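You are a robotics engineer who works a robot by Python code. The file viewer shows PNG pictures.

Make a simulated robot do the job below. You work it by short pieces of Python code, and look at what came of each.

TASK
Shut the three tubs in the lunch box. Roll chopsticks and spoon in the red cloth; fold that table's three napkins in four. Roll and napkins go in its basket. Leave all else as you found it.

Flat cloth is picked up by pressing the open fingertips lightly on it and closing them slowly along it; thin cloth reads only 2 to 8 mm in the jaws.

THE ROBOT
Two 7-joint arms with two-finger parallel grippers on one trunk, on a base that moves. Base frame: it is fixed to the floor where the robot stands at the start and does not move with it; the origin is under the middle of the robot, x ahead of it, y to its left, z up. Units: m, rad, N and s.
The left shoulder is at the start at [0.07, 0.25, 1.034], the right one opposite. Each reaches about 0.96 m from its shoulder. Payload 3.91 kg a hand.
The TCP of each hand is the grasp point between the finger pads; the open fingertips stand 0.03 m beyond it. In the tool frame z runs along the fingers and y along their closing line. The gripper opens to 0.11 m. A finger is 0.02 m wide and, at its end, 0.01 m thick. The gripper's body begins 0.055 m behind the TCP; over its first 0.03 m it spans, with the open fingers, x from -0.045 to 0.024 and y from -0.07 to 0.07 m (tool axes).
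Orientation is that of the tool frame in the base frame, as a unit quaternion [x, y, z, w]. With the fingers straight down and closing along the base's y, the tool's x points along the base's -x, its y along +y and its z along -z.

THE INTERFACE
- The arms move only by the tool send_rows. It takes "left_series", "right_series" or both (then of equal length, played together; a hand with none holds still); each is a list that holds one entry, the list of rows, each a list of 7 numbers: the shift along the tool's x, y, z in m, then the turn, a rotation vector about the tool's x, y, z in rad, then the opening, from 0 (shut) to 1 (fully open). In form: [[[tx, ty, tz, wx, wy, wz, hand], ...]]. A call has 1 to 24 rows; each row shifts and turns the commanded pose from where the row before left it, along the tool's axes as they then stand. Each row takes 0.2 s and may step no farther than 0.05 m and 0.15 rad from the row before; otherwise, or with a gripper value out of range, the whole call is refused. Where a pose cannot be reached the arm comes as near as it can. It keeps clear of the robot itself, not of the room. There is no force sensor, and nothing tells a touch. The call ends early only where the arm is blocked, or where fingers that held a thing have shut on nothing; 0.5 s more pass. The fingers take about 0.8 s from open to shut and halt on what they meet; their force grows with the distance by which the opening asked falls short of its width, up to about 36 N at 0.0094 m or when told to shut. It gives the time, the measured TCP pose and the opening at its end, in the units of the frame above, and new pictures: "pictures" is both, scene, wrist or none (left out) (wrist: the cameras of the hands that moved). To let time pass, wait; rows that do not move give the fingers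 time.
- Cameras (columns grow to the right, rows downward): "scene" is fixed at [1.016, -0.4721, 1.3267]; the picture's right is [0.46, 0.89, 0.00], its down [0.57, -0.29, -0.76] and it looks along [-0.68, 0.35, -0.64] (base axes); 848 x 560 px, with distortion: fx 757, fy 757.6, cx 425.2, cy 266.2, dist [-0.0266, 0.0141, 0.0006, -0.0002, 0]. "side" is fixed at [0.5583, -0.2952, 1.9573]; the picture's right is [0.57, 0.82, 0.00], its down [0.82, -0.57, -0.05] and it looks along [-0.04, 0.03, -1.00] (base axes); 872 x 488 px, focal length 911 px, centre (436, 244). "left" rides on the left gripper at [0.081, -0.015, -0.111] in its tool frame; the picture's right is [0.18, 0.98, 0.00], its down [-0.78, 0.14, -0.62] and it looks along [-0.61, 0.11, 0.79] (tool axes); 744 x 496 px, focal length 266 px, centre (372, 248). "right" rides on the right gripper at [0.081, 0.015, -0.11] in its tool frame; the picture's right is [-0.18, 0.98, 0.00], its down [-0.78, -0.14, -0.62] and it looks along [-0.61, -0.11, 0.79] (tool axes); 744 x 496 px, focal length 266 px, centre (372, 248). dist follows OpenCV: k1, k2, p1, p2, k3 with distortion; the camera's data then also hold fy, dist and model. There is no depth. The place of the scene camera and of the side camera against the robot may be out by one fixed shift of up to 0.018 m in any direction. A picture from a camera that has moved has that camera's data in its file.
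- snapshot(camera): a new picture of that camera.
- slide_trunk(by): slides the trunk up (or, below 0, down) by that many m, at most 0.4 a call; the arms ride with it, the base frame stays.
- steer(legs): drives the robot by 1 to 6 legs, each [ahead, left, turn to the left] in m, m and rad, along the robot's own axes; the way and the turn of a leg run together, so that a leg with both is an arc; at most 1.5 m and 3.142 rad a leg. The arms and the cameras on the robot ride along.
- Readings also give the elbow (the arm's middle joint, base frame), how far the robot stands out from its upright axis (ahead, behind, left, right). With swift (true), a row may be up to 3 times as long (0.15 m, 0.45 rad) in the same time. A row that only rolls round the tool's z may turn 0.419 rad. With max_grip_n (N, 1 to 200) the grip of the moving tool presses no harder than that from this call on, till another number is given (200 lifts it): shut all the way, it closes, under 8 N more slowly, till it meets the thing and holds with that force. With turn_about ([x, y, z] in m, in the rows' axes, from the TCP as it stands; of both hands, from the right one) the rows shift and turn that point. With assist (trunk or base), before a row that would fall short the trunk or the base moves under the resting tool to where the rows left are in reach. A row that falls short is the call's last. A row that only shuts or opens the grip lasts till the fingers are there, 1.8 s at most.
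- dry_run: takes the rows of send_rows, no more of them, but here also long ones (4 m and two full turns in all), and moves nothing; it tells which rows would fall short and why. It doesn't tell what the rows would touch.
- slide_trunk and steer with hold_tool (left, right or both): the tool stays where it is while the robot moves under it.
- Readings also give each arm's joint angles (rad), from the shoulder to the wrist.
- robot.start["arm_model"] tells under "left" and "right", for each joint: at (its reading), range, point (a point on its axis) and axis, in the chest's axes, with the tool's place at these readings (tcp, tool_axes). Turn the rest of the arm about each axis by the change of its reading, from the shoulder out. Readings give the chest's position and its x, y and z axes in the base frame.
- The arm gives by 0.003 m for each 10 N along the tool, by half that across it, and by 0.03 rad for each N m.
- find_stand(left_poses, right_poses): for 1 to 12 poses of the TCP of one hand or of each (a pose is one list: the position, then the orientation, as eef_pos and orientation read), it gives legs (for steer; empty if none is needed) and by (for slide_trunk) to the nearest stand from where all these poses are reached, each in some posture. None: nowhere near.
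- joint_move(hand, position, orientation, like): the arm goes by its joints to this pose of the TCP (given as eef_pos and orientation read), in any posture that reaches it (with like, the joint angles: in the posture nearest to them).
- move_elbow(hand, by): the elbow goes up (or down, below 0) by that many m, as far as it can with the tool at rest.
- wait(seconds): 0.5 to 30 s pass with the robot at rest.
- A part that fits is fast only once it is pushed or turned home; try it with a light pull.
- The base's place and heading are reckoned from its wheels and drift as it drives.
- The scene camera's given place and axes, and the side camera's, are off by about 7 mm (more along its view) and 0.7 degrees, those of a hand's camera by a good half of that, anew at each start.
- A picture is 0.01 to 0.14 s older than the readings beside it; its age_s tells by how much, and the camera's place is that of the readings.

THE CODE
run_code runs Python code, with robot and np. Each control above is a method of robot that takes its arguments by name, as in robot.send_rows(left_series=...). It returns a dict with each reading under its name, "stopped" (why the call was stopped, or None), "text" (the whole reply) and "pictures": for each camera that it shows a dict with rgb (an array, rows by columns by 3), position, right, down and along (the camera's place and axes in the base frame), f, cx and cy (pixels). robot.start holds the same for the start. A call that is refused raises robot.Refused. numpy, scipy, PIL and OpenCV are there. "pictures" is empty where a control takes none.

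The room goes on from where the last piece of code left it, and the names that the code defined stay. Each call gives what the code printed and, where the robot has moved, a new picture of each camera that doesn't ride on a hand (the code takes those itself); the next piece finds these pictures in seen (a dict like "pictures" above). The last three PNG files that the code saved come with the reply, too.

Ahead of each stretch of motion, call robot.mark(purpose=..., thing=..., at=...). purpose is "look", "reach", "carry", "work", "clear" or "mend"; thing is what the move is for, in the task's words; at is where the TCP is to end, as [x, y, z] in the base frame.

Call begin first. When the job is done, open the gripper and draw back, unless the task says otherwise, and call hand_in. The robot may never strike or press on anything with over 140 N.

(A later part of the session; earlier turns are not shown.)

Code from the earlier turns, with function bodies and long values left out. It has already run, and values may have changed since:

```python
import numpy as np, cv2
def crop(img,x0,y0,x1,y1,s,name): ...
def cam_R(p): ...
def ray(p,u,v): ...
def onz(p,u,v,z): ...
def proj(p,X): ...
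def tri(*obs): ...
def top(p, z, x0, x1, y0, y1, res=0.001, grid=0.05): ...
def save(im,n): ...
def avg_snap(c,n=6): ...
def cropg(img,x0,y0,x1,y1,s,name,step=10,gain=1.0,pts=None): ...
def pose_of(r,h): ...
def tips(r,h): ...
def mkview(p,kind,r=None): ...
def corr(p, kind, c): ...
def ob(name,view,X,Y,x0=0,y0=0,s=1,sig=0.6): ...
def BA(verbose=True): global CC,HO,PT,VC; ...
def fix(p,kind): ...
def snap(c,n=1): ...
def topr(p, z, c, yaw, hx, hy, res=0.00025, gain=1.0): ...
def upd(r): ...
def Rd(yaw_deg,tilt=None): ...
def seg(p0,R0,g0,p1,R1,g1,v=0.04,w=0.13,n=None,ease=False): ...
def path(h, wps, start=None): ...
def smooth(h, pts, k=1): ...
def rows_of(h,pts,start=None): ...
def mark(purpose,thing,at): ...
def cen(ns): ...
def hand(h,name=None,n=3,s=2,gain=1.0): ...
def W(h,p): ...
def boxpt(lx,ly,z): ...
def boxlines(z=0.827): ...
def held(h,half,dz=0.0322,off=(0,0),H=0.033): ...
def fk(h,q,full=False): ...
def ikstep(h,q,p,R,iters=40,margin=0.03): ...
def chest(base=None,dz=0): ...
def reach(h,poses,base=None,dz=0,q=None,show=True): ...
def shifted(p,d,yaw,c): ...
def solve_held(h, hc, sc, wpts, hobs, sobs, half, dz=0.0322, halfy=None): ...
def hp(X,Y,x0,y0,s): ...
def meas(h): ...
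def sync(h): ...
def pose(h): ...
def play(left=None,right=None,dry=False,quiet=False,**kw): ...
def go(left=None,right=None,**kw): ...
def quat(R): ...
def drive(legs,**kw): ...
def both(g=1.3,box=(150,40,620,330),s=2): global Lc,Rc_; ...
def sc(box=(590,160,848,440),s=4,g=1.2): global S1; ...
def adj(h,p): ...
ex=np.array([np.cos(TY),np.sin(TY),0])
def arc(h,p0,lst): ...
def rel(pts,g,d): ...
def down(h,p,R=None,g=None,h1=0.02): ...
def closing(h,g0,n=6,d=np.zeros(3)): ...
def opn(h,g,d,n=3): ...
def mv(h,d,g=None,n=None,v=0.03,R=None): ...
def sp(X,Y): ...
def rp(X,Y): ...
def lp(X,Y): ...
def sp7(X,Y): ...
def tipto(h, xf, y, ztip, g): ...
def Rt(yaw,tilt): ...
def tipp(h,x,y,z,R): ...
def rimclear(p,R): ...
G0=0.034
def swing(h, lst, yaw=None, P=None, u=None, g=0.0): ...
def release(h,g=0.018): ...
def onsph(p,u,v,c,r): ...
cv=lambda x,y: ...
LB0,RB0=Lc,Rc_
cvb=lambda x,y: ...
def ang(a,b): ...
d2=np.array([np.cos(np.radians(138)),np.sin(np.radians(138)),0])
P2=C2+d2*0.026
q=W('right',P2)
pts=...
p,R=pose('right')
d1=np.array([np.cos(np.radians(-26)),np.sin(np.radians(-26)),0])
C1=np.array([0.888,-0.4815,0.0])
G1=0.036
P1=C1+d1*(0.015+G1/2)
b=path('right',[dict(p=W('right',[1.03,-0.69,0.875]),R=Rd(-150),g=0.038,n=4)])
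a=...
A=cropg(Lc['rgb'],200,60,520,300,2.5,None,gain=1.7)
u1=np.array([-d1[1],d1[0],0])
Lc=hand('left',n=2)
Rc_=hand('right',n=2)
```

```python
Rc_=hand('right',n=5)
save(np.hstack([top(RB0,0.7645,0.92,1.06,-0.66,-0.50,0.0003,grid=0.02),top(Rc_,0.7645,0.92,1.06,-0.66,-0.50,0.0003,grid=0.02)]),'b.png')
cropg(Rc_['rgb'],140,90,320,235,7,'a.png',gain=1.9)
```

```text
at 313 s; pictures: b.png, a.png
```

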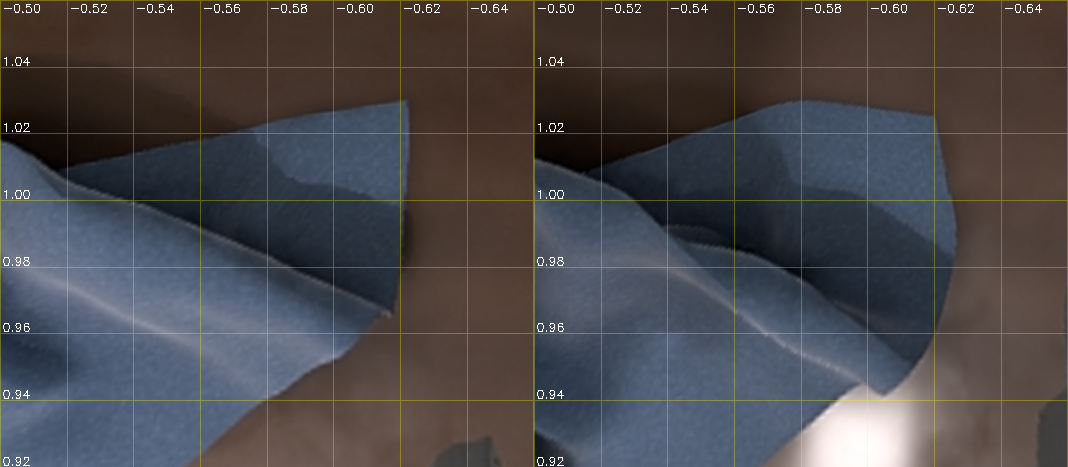

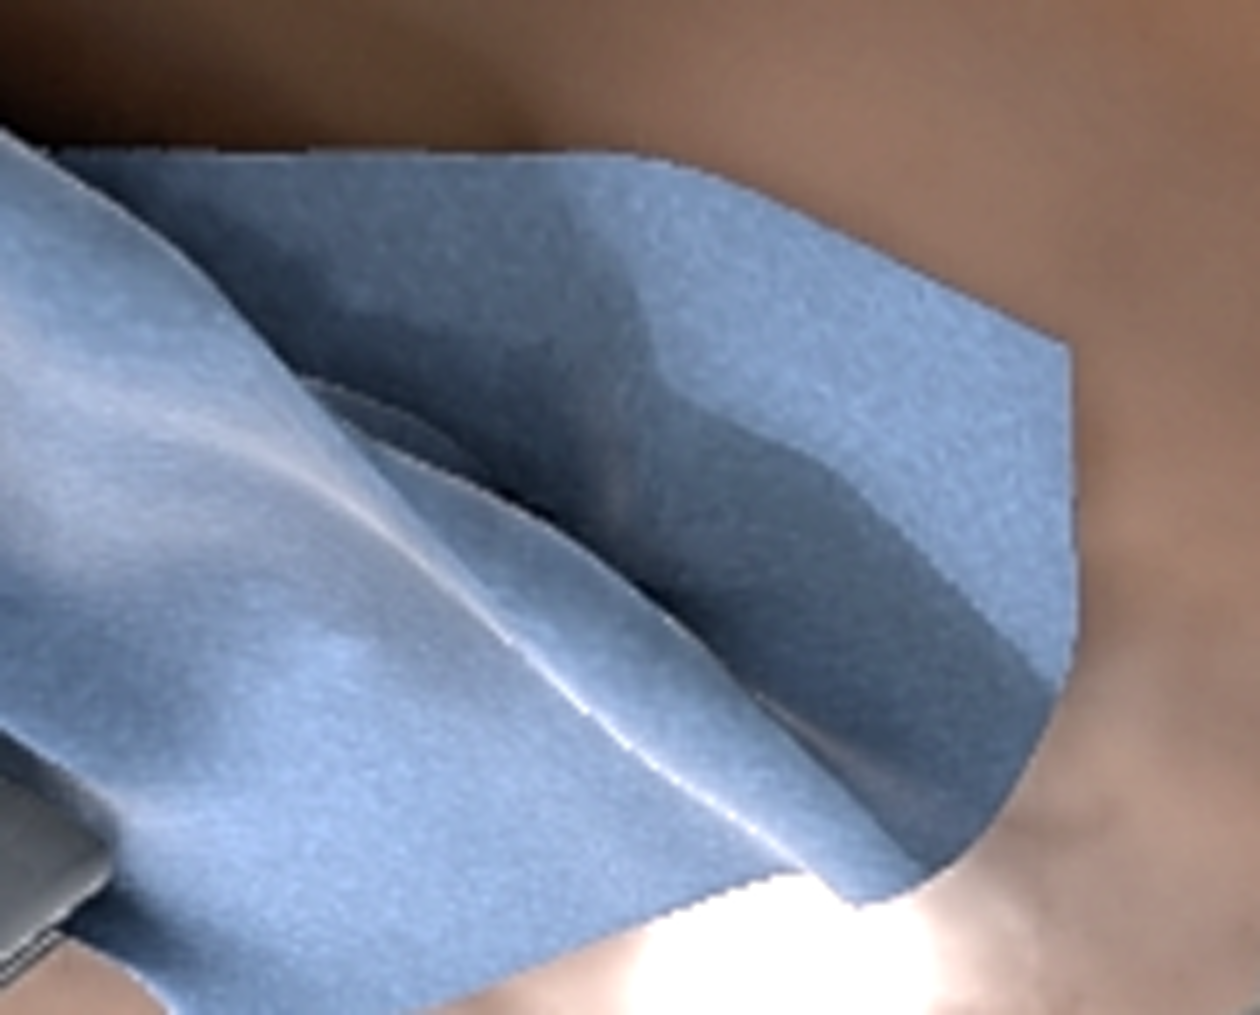

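```python
p,R=pose('left')
a=[(p+[0,0,0.008],R,0.0),(p+[-0.008,0,0.017],R,0.0)]; a+=path('left',[dict(p=p+[-0.055,-0.002,0.025],n=4)],start=a[-1])
b=path('right',[dict(p=W('right',[1.012,-0.625,0.845]),R=Rd(-178),g=0.034,n=6)])
mark('reach','blue napkin',[1.008,-0.598,0.7925])
go(left=a,right=b)
Rc_=hand('right',n=3)
save(top(Rc_,0.7645,0.85,1.06,-0.66,-0.40,0.0003,grid=0.02),'b.png')
```

```text
left at [ 0.8558 -0.5017  0.8168] err mm [-0.3  0.1 -0.1] rot [-0.2  0.   0.2] open 0.002 q [ 1.64  0.24 -1.74  1.42  1.66 -1.43 -0.87] t 315.0
right at [ 1.0129 -0.6275  0.8436] err mm [-0.1 -0.8  0.1] rot [ 0.1 -0.1  0.1] open 0.0348 q [ 1.56  0.23 -1.52  0.83 -1.61  1.59  0.58] t 315.0
at 315 s; pictures: scene, side, b.png
```

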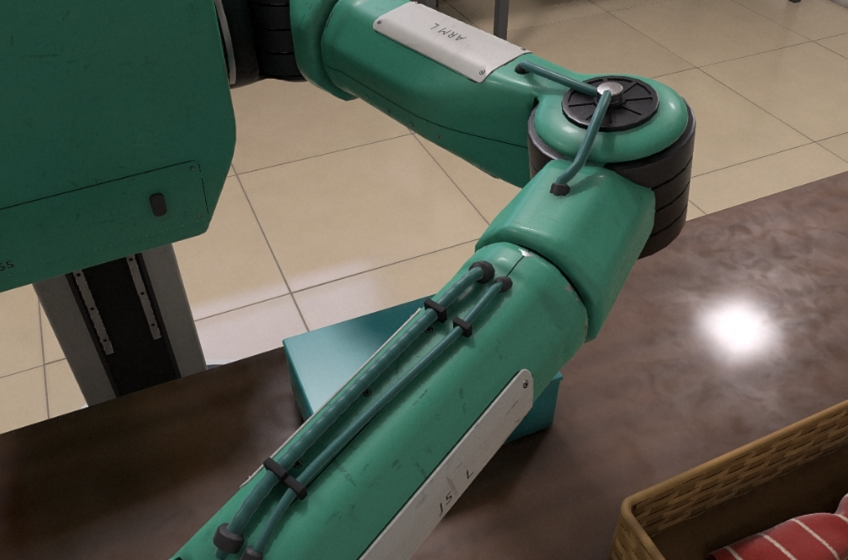

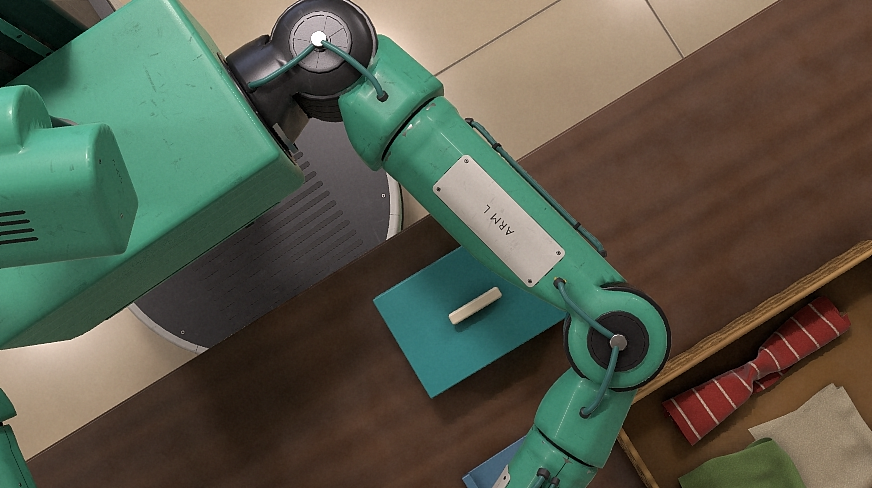

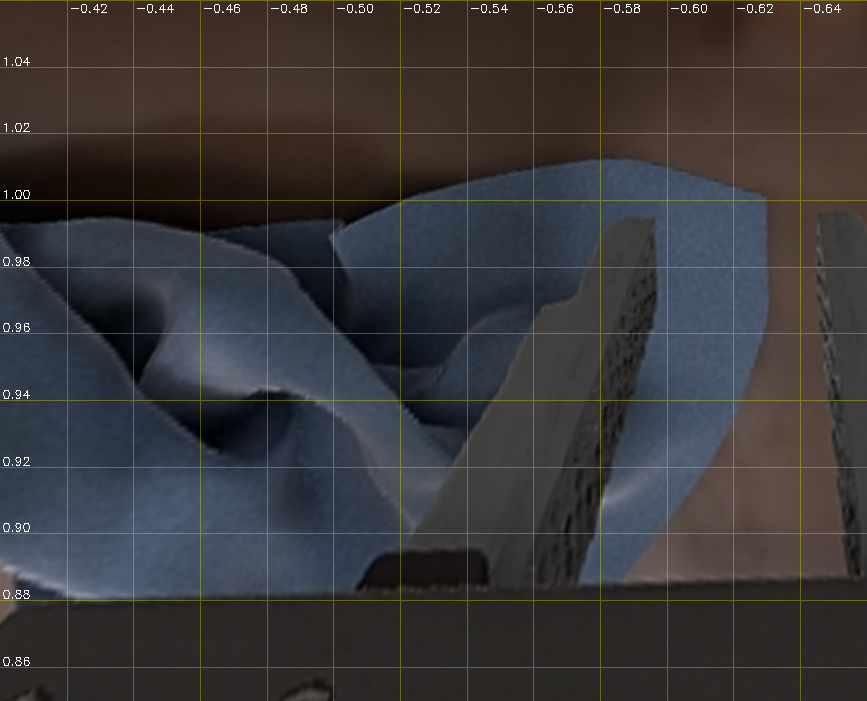

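```python
P2=np.array([0.986,-0.6035,0.7922]); q=W('right',P2)
pts=path('right',[dict(p=q+[0.004,-0.004,0.025],R=Rd(-180),n=2),dict(p=q+[0,0,0.008],n=1),dict(p=q,n=2)])
go(right=pts)
play(right=closing('right',0.034,7,np.array([0.005,-0.003,0])),max_grip_n=22)
Rc_=hand('right',n=2)
cropg(Rc_['rgb'],100,0,560,330,2.5,'a.png',gain=1.7)
```

```text
right at [ 0.9867 -0.6059  0.7943] err mm [-0.3 -0.7  3.6] rot [ 0.  -0.2  0.2] open 0.032 q [ 1.49  0.26 -1.55  0.96 -1.64  1.52  0.72] t 316.5
right at [ 0.9913 -0.6082  0.7945] err mm [-0.7 -0.   3.8] rot [ 0.  -0.1 -0. ] open 0.002 q [ 1.49  0.25 -1.55  0.94 -1.64  1.52  0.7 ] t 324.5
at 325 s; pictures: scene, side, a.png
```

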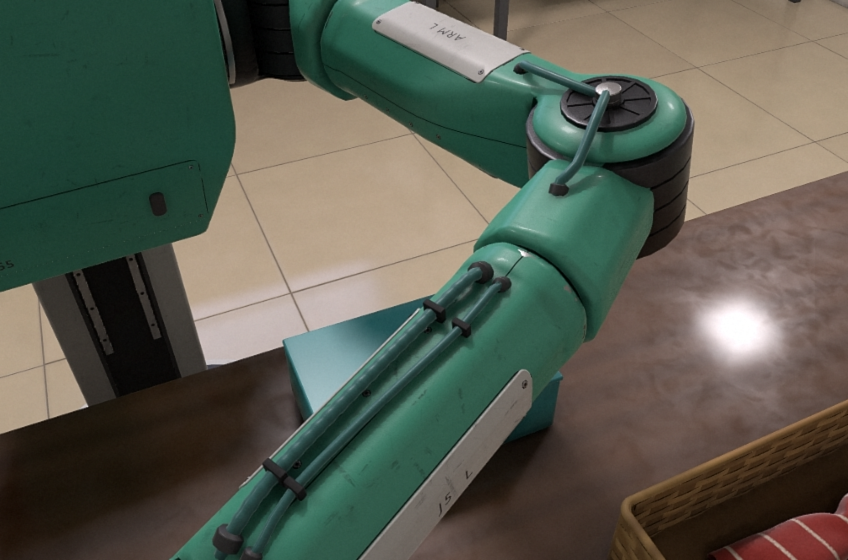

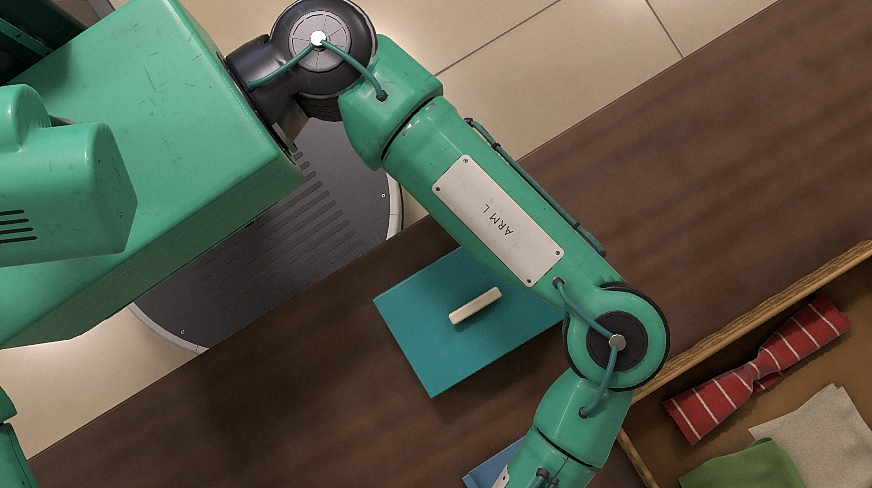

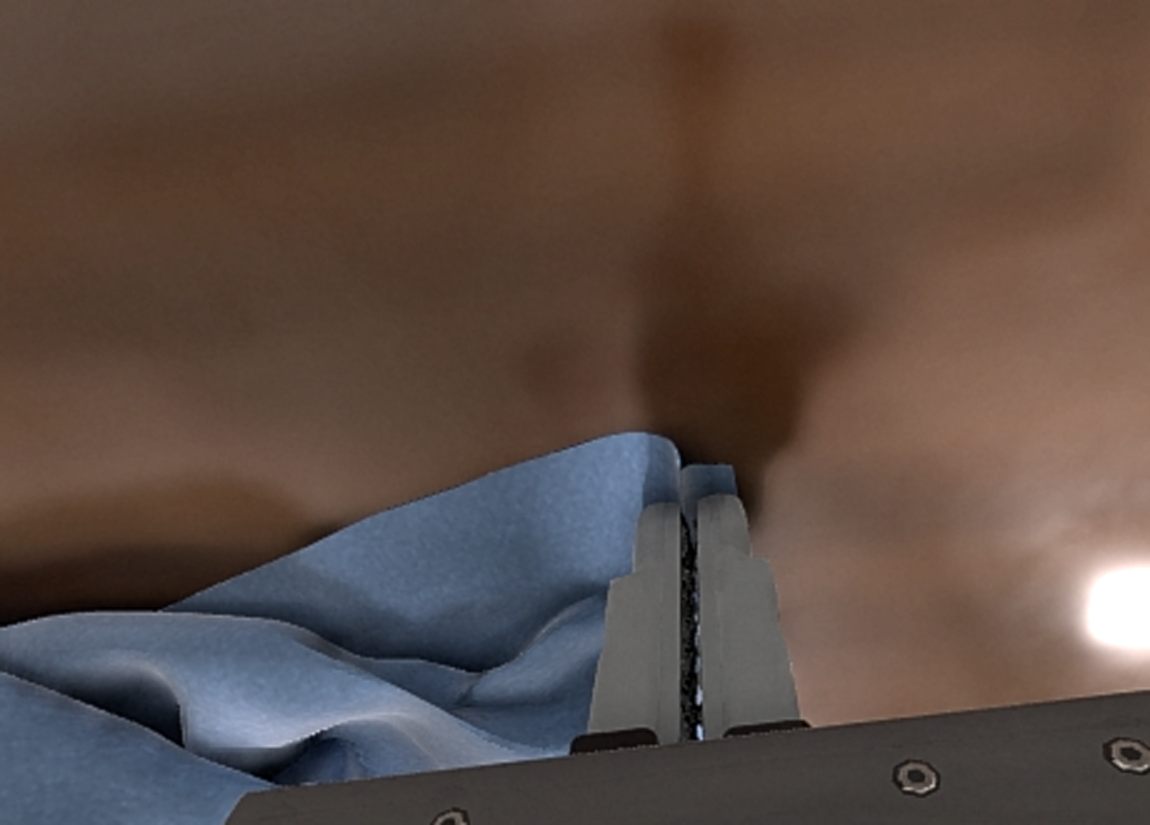

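```python
pl,pr=pose('left')[0],pose('right')[0]
def pair(m,angd,sp,zl,zr,yl,yr):
    u=np.array([np.cos(np.radians(angd)),np.sin(np.radians(angd)),0]); m=np.array([m[0],m[1],0])
    return (m-u*sp/2+[0,0,zl],Rd(yl),0.0),(m+u*sp/2+[0,0,zr],Rd(yr),0.0)
m0=(pl+pr)/2; a0=ang(pl,pr); s0=np.linalg.norm((pr-pl)[:2]); print(m0,a0,s0)
A_,B_=[],[]; N=14
for i in range(1,N+1):
    s=i/N; sm=s*s*(3-2*s); zz=0.5*s+0.5*sm
    m=m0[:2]*(1-sm)+np.array([0.93,-0.635])*sm
    a,b=pair(m,a0+(-92-a0)*sm,s0+(0.21-s0)*min(1,1.5*s),pl[2]+(1.05-pl[2])*zz,pr[2]+(1.05-pr[2])*zz,-116-19*sm,-180-78*sm)
    A_.append(a);B_.append(b)
mark('work','blue napkin',A_[-1][0])
go(left=A_,right=B_)
Lc=hand('left',n=1); Rc_=hand('right',n=1)
save(np.hstack([cropg(Lc['rgb'],100,0,640,340,1.5,None,gain=1.5),cropg(Rc_['rgb'],100,0,640,340,1.5,None,gain=1.5)]),'a.png')
```

```text
[ 0.924  -0.555   0.8038] -38.04429449527107 0.17253654358708032
left at [ 0.9332 -0.5352  1.0507] err mm [-0.5 -5.1  0.7] rot [-0.4  0.4 -0.4] open 0.002 q [ 1.89 -0.02 -1.57  0.8   1.82 -1.78 -1.53] t 327.8
right at [ 0.9256 -0.7394  1.0504] err mm [-0.7  0.5  0.4] rot [ 0.8 -0.2  0. ] open 0.002 q [ 1.88  0.57 -1.53  1.22 -1.39  1.83  2.05] t 327.8
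at 328 s; pictures: scene, side, a.png
```

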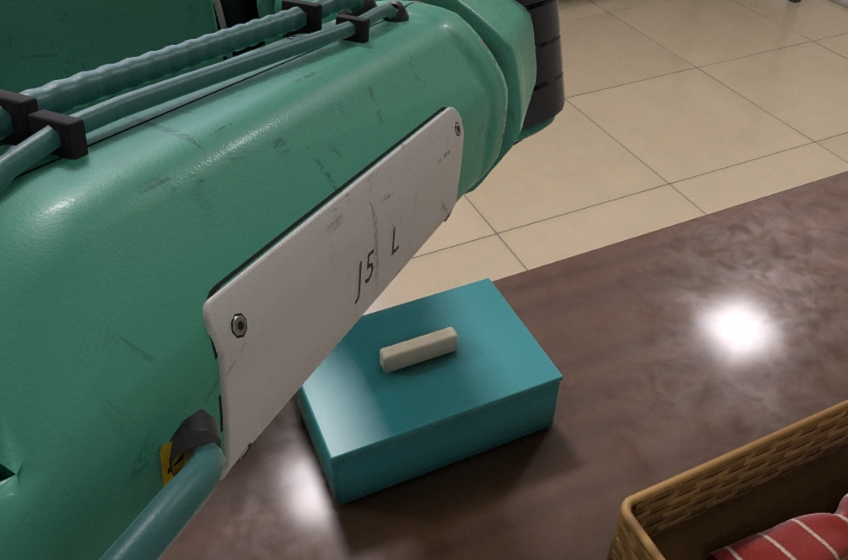

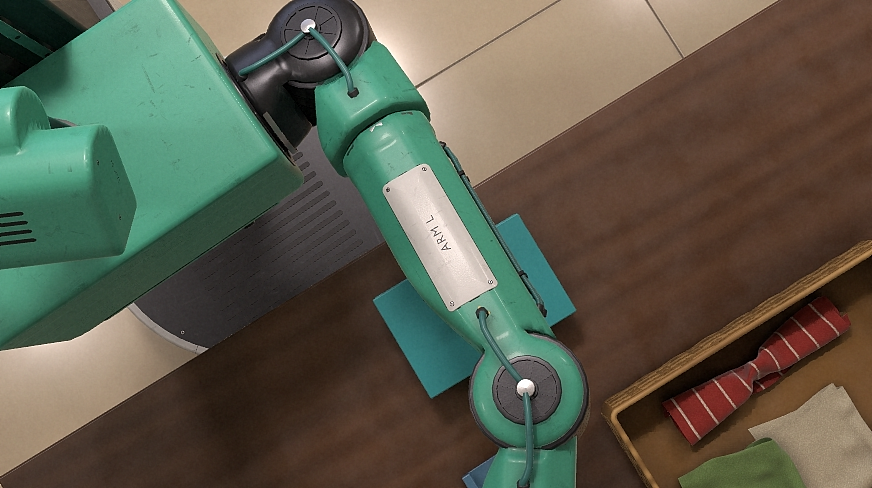

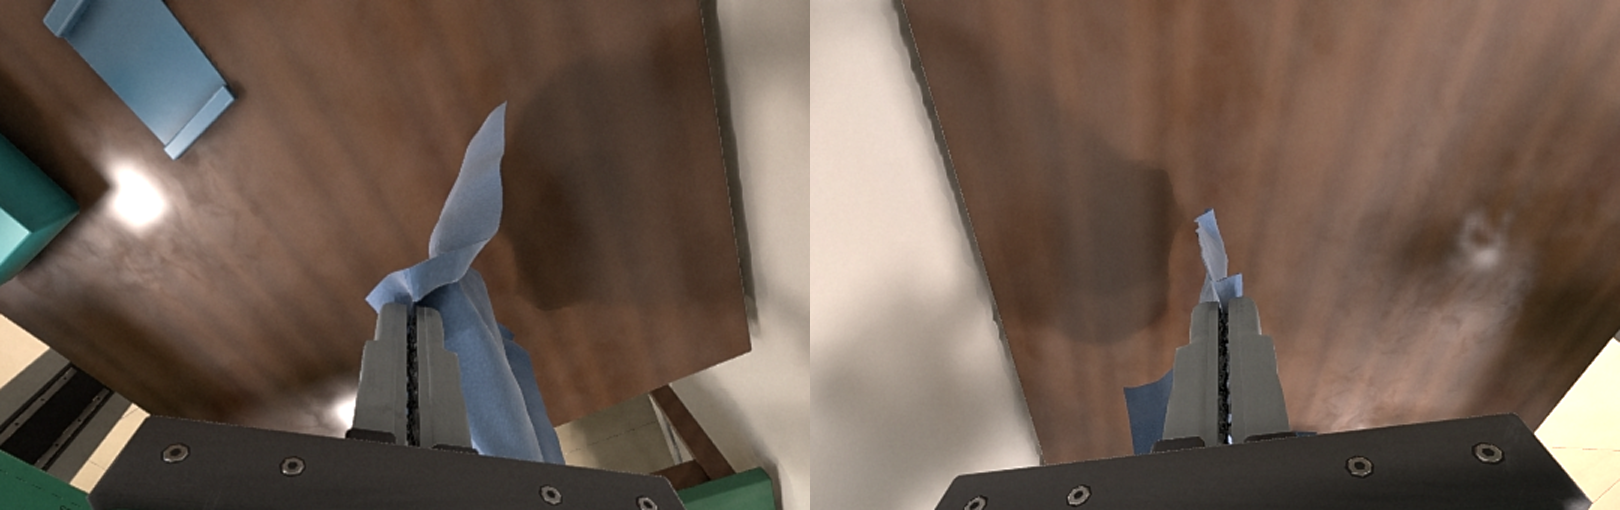

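```python
print([onz(Lc,100+505/1.5,102/1.5,z).round(3) for z in(0.77,0.79)])
prof=[(0.006,1.042),(0.020,1.030),(0.040,1.015),(0.064,0.996),(0.090,0.973),(0.117,0.948),(0.144,0.922),(0.171,0.896),(0.197,0.871),(0.221,0.848),(0.242,0.829),(0.259,0.815),(0.272,0.807),(0.281,0.803)]
A_,B_=[],[]
for i,(d,z) in enumerate(prof):
    a,b=pair(np.array([0.93,-0.6375])-ex[:2]*d,-92.5,0.20,z+0.001,z,-135,-258); A_.append(a);B_.append(b)
mark('work','blue napkin',A_[-1][0])
print(play(left=A_,right=B_,dry=True))
play(left=A_[:2],right=B_[:2])
```

```text
[array([ 1.03 , -0.534,  0.77 ]), array([ 1.028, -0.531,  0.79 ])]
every row is in reach
True
left at [ 0.9141 -0.5372  1.0316] err mm [-0.3 -0.8  0.6] rot [ 0.   0.3 -0.2] open 0.002 q [ 1.87  0.03 -1.57  0.94  1.81 -1.76 -1.44] t 329.0
right at [ 0.9047 -0.7375  1.0311] err mm [-1.  -1.3  1.1] rot [ 0.3 -0.1 -0.1] open 0.002 q [ 1.86  0.62 -1.53  1.33 -1.39  1.81  2.12] t 329.0
at 329 s; pictures: scene, side
```

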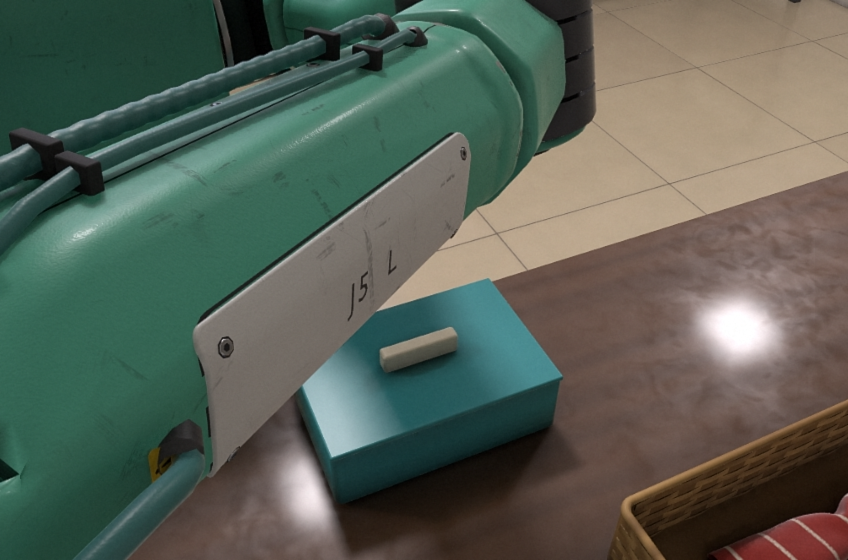

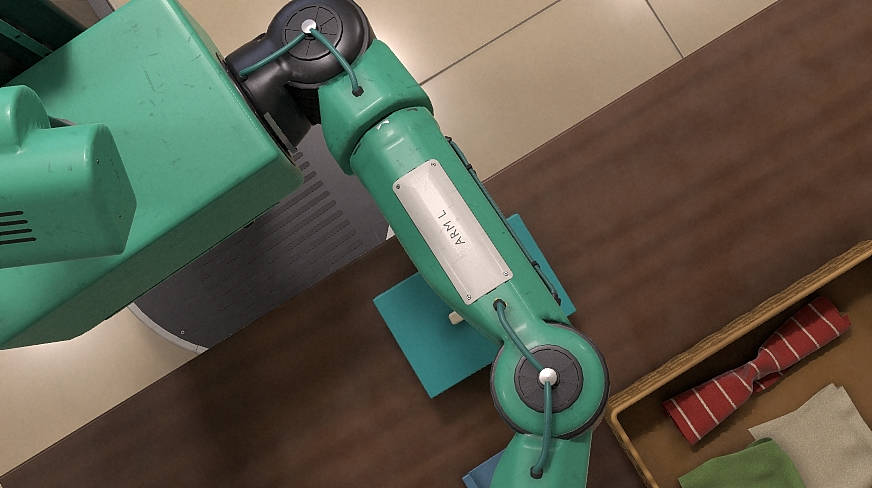

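```python
Lc=hand('left',n=1); Rc_=hand('right',n=1)
save(np.hstack([cropg(Lc['rgb'],250,20,550,320,2.6,None,gain=1.6),cropg(Rc_['rgb'],230,20,530,320,2.6,None,gain=1.6)]),'a.png')
play(left=A_[2:7],right=B_[2:7])
Lc=hand('left',n=1); Rc_=hand('right',n=1)
save(np.hstack([cropg(Lc['rgb'],280,0,744,340,1.8,None,gain=1.6),cropg(Rc_['rgb'],20,0,484,340,1.8,None,gain=1.6)]),'b.png')
```

```text
left at [ 0.7907 -0.5304  0.9228] err mm [ 0.1 -1.6 -0.2] rot [ 0.1  0.1 -0.1] open 0.002 q [ 1.78  0.24 -1.63  1.58  1.77 -1.56 -1.04] t 332.8
right at [ 0.7816 -0.7302  0.9222] err mm [-0.3 -1.6  0.2] rot [ 0.3 -0.1 -0.1] open 0.002 q [ 1.73  0.85 -1.56  1.88 -1.43  1.66  2.42] t 332.8
at 333 s; pictures: scene, side, a.png, b.png
```

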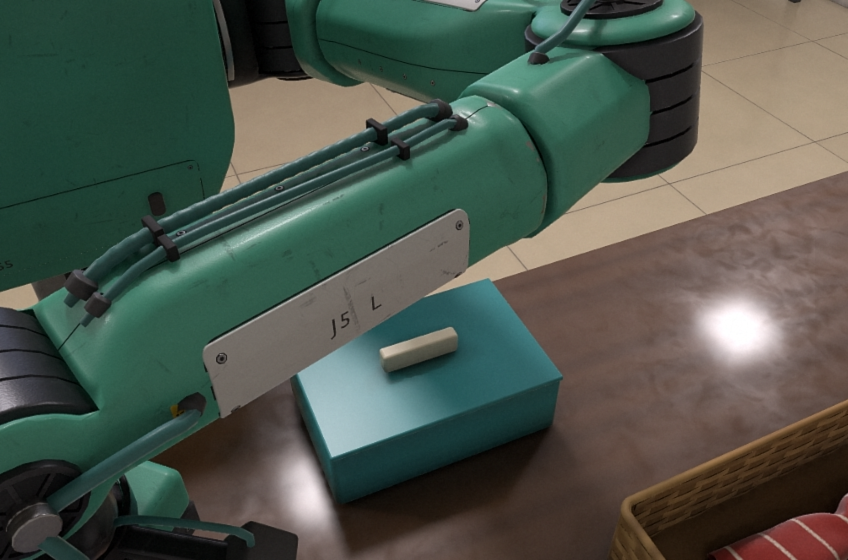

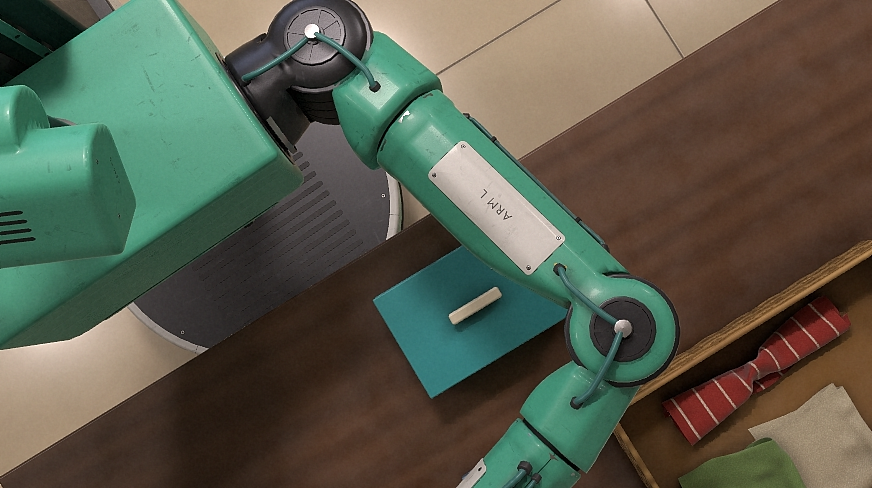

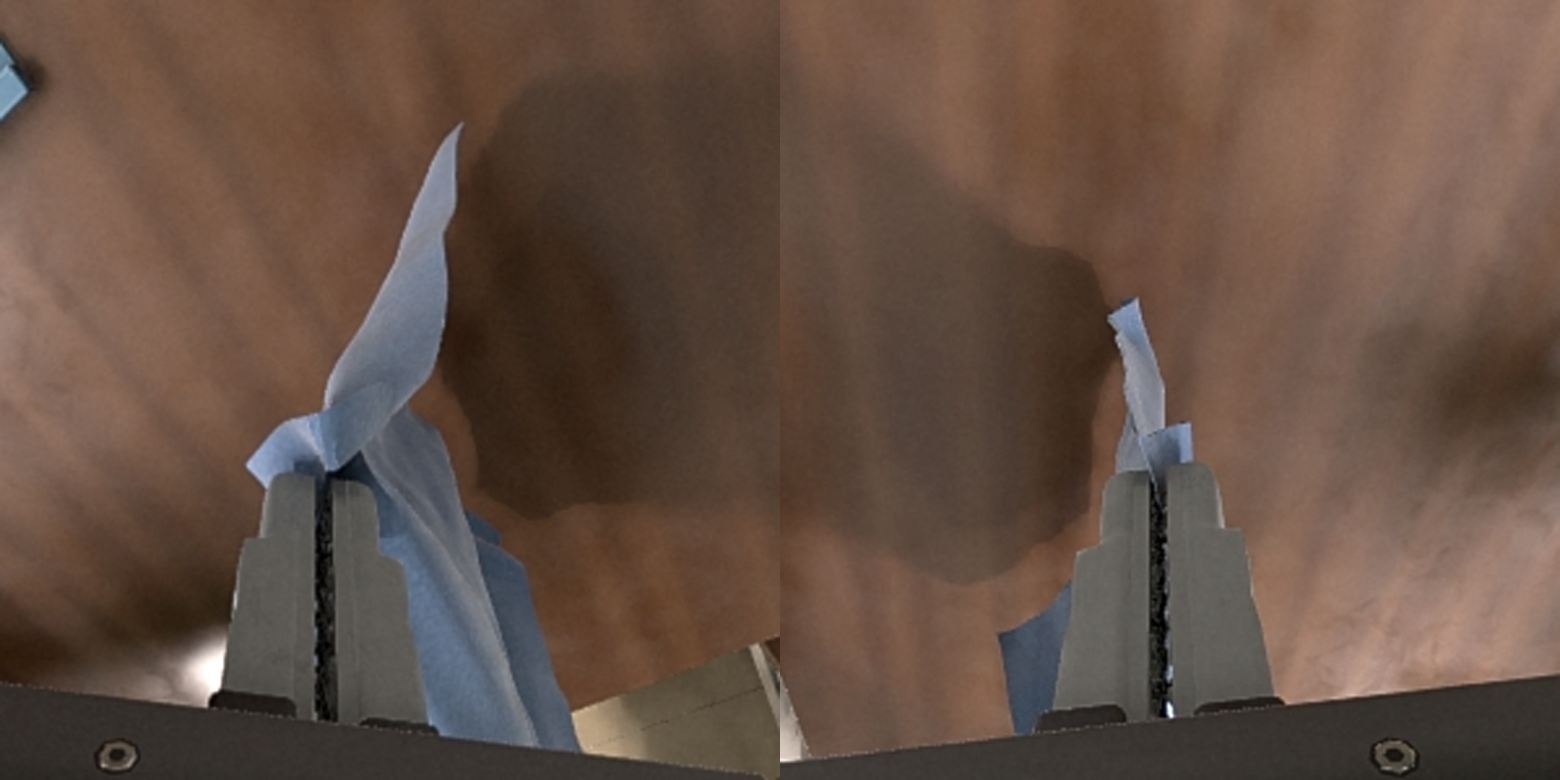

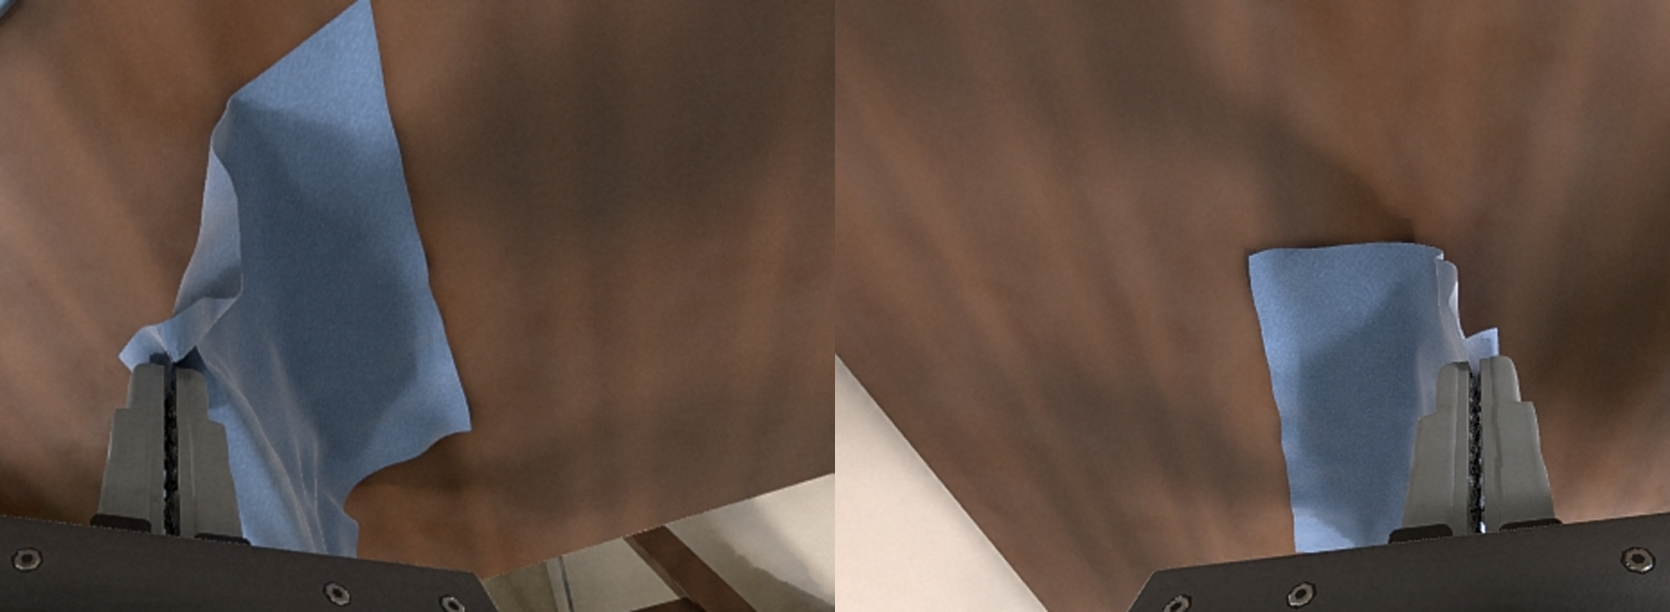

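```python
play(left=A_[7:],right=B_[7:])
Lc=hand('left',n=2); Rc_=hand('right',n=2)
save(np.hstack([cropg(Lc['rgb'],280,0,744,340,1.8,None,gain=1.6),cropg(Rc_['rgb'],20,0,484,340,1.8,None,gain=1.6)]),'a.png')
save(np.hstack([top(Lc,0.7645,0.58,0.98,-0.82,-0.44,0.0006),top(Rc_,0.7645,0.58,0.98,-0.82,-0.44,0.0006)]),'b.png')
```

```text
left at [ 0.6536 -0.5216  0.8042] err mm [-0.3 -1.2  0.2] rot [-0.   0.1 -0.1] open 0.002 q [ 1.65  0.29 -1.76  2.01  1.57 -1.39 -0.65] t 335.2
right at [ 0.6441 -0.7215  0.8032] err mm [-1.1 -1.2  0.2] rot [ 0.3 -0.1  0. ] open 0.002 q [ 1.55  0.99 -1.68  2.32 -1.67  1.48  2.71] t 335.2
at 335 s; pictures: scene, side, a.png, b.png
```

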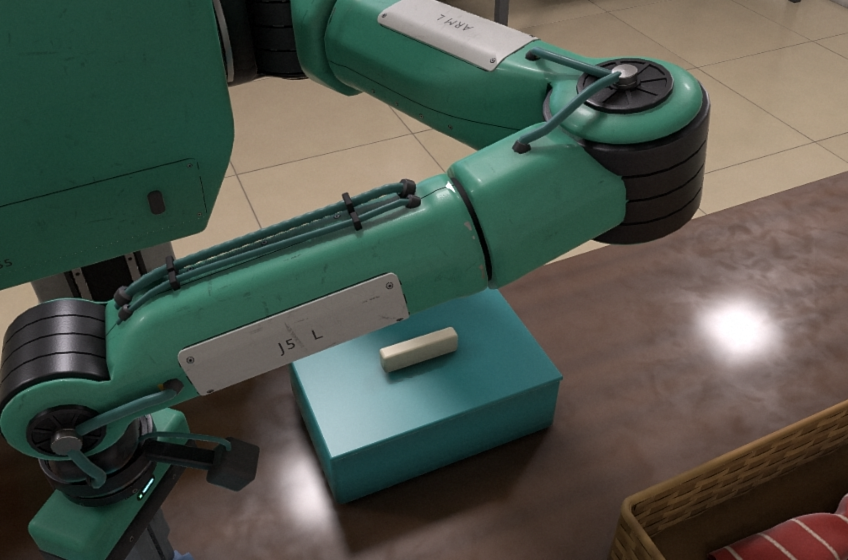

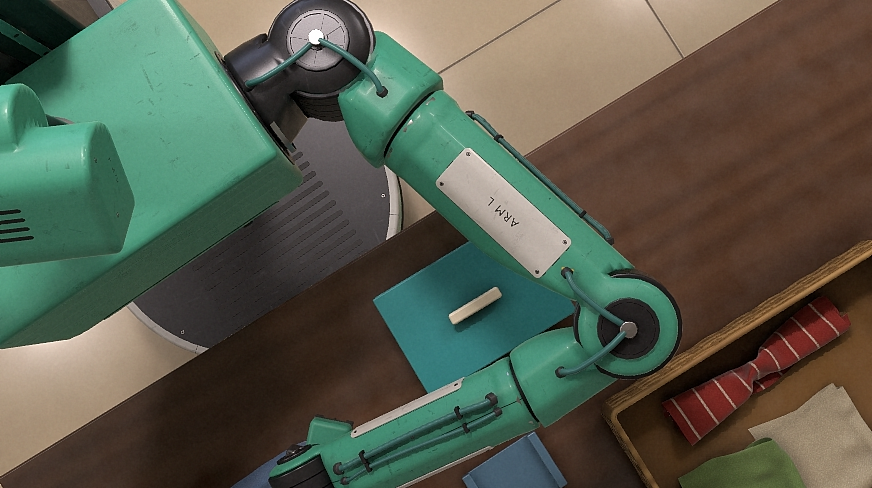

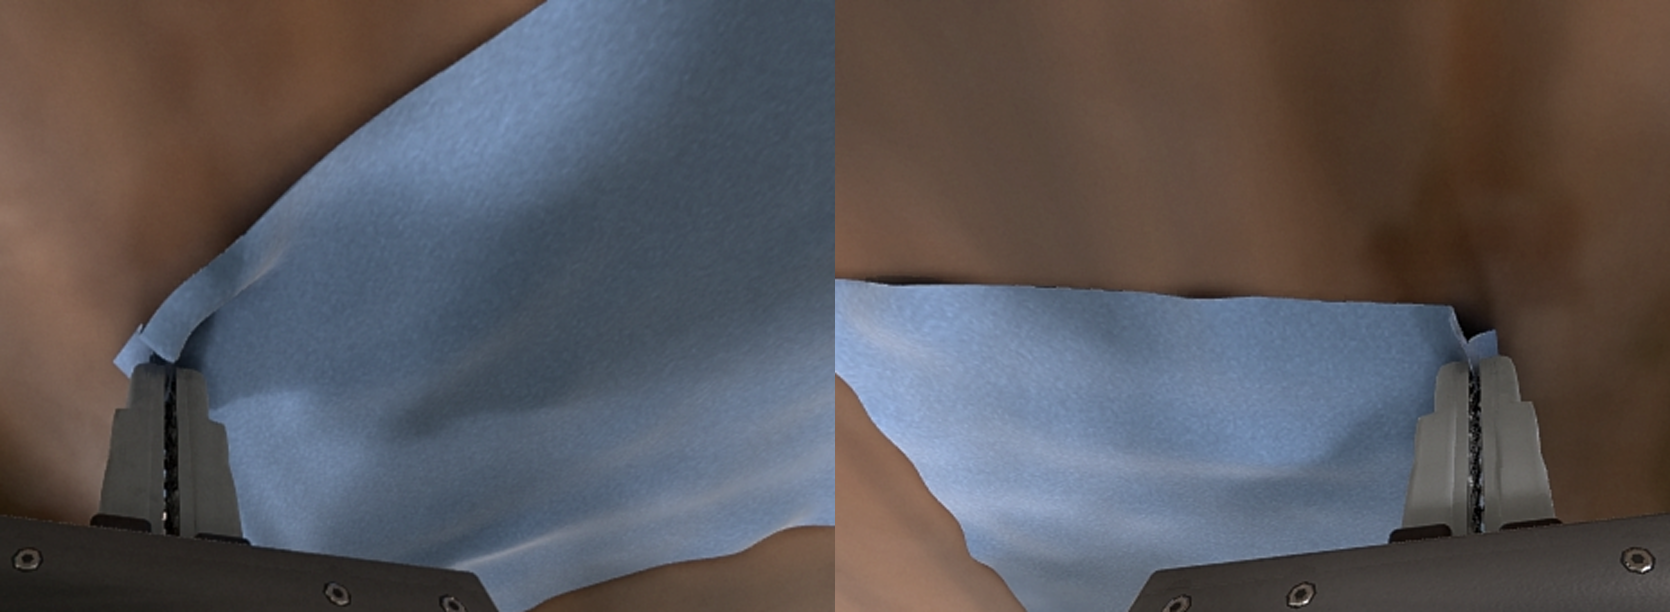

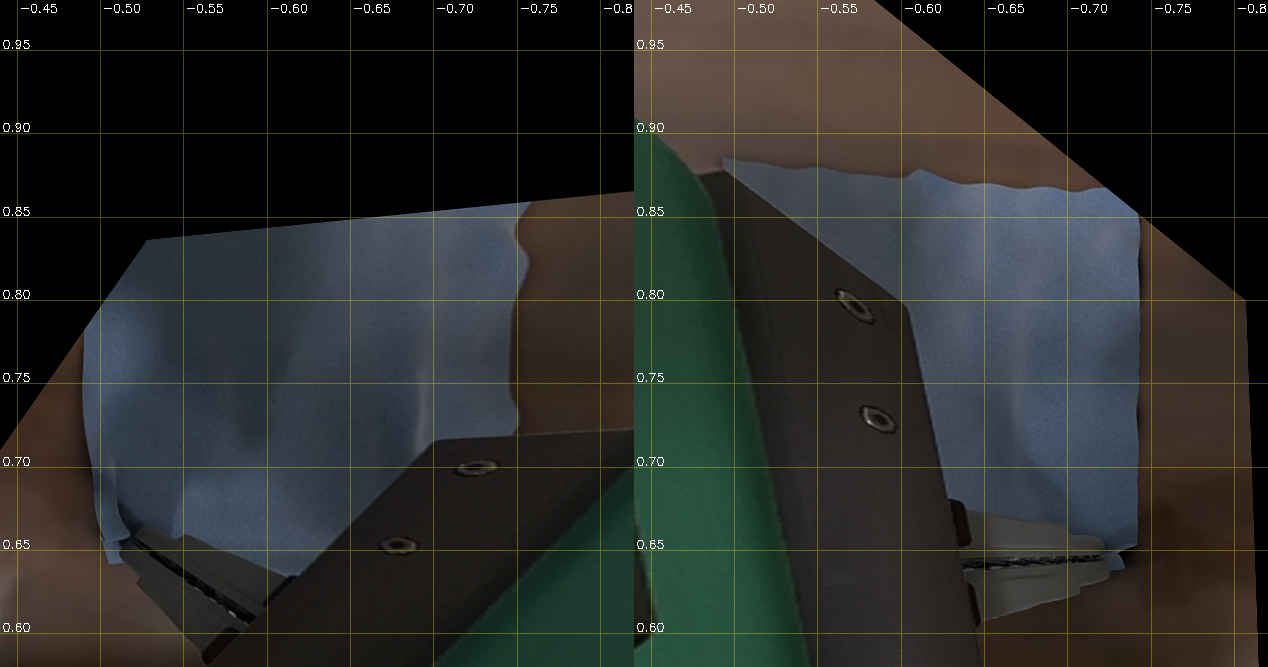

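```python
def undo(h,out,z,g1,n=5):
    p,R=pose(h); q=np.array([p[0],p[1],z])
    return [(q+[0,0,0.005],R,0.0),(q,R,0.0)]+[(q+out*(g1/2)*(i+1)/n,R,0.002+(g1-0.002)*(i+1)/n) for i in range(n)]
oL=-pose('left')[1][:,1]; oR=pose('right')[1][:,1]; print(oL,oR)
go(left=undo('left',oL,0.7922,0.036),right=undo('right',oR,0.7905,0.036))
Lc=hand('left',n=2); Rc_=hand('right',n=2)
save(np.hstack([cropg(Lc['rgb'],240,0,704,340,1.8,None,gain=1.6),cropg(Rc_['rgb'],40,0,504,340,1.8,None,gain=1.6)]),'a.png')
save(np.hstack([top(Lc,0.7645,0.56,0.96,-0.82,-0.44,0.0006),top(Rc_,0.7645,0.56,0.96,-0.82,-0.44,0.0006)]),'b.png')
```

```text
[-0.7071  0.7071 -0.    ] [-0.9781 -0.2079  0.    ]
left at [ 0.6409 -0.5089  0.7943] err mm [-0.3 -1.2  2.1] rot [-0.1 -0.  -0.2] open 0.0352 q [ 1.64  0.31 -1.78  2.06  1.53 -1.37 -0.62] t 337.1
right at [ 0.6277 -0.7245  0.7931] err mm [ 0.1 -0.5  2.6] rot [ 0.1 -0.4 -0.2] open 0.036 q [ 1.52  1.01 -1.69  2.36 -1.71  1.47  2.74] t 337.1
at 337 s; pictures: scene, side, a.png, b.png
```

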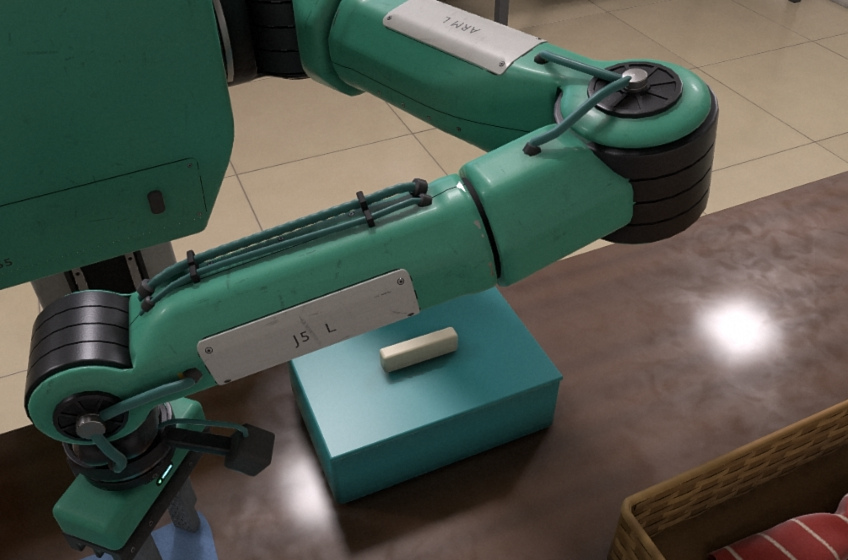

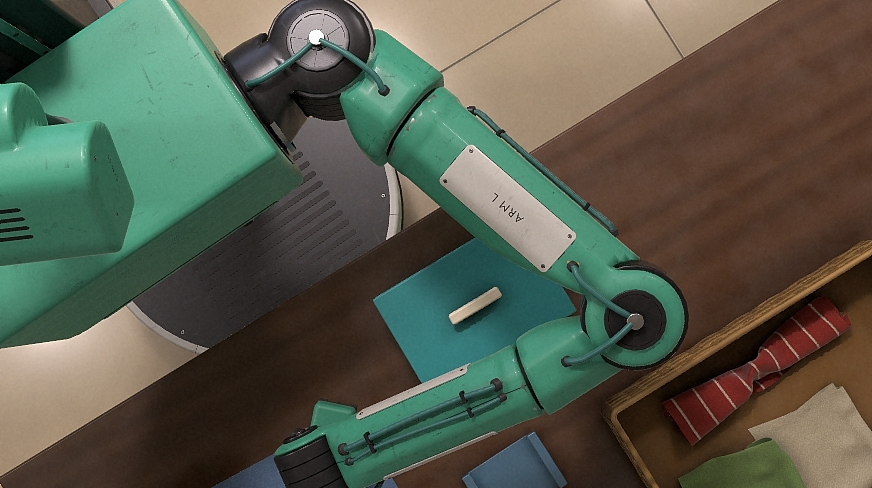

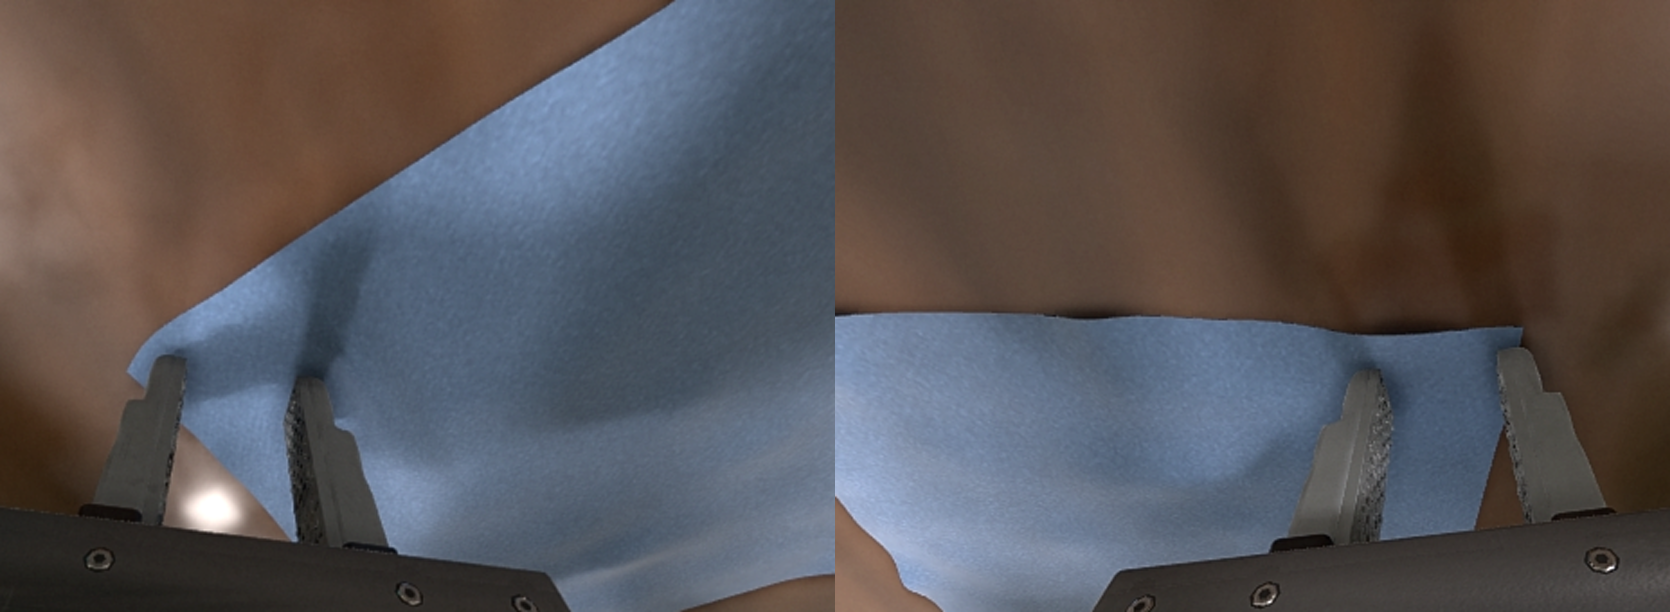

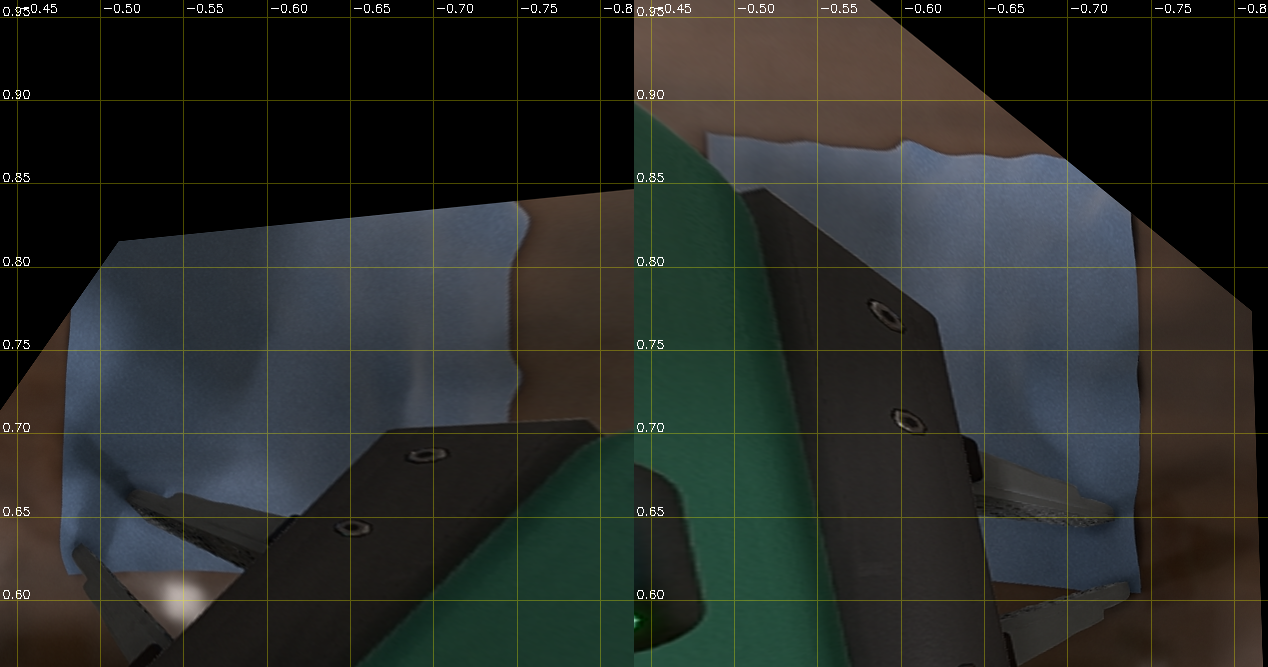

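```python
psi=-92.0
ux=np.array([np.cos(np.radians(psi+90)),np.sin(np.radians(psi+90)),0]); e=np.array([-ux[1],ux[0],0])
c=np.array([0.742,-0.611,0]); PL=c+e*0.09; PR=c-e*0.09
mark('reach','blue napkin',PL+[0,0,0.7925])
p,R=pose('left'); a=[(p+[0,0,0.008],R,0.036),(p+[0.002,0,0.028],R,0.036)]; a+=path('left',[dict(p=W('left',PL+[0,0,0.88]),R=Rd(psi),g=G0,n=6)],start=a[-1])
p,R=pose('right'); b=[(p+[0,0,0.008],R,0.036),(p+[0.002,0,0.028],R,0.036)]; b+=path('right',[dict(p=W('right',PR+[0,0,0.88]),R=Rd(psi-180),g=G0,n=6)],start=b[-1])
go(left=a,right=b)
Lc=hand('left',n=3); Rc_=hand('right',n=3)
save(np.hstack([top(Lc,0.7645,0.56,0.94,-0.80,-0.43,0.0005),top(Rc_,0.7645,0.56,0.94,-0.80,-0.43,0.0005)]),'b.png')
save(np.hstack([Lc['rgb'],Rc_['rgb']]),'a.png')
```

```text
left at [ 0.744  -0.5235  0.8788] err mm [ 0.1 -0.4 -0.6] rot [0.1 0.2 0.1] open 0.0356 q [ 1.76  0.28 -1.69  1.76  1.74 -1.48 -0.16] t 339.9
right at [ 0.7394 -0.7034  0.8783] err mm [-0.4 -0.8 -0.2] rot [-0.  -0.2  0.2] open 0.0328 q [ 1.68  0.85 -1.6   2.03 -1.49  1.59  2.8 ] t 339.9
at 340 s; pictures: scene, side, b.png, a.png
```

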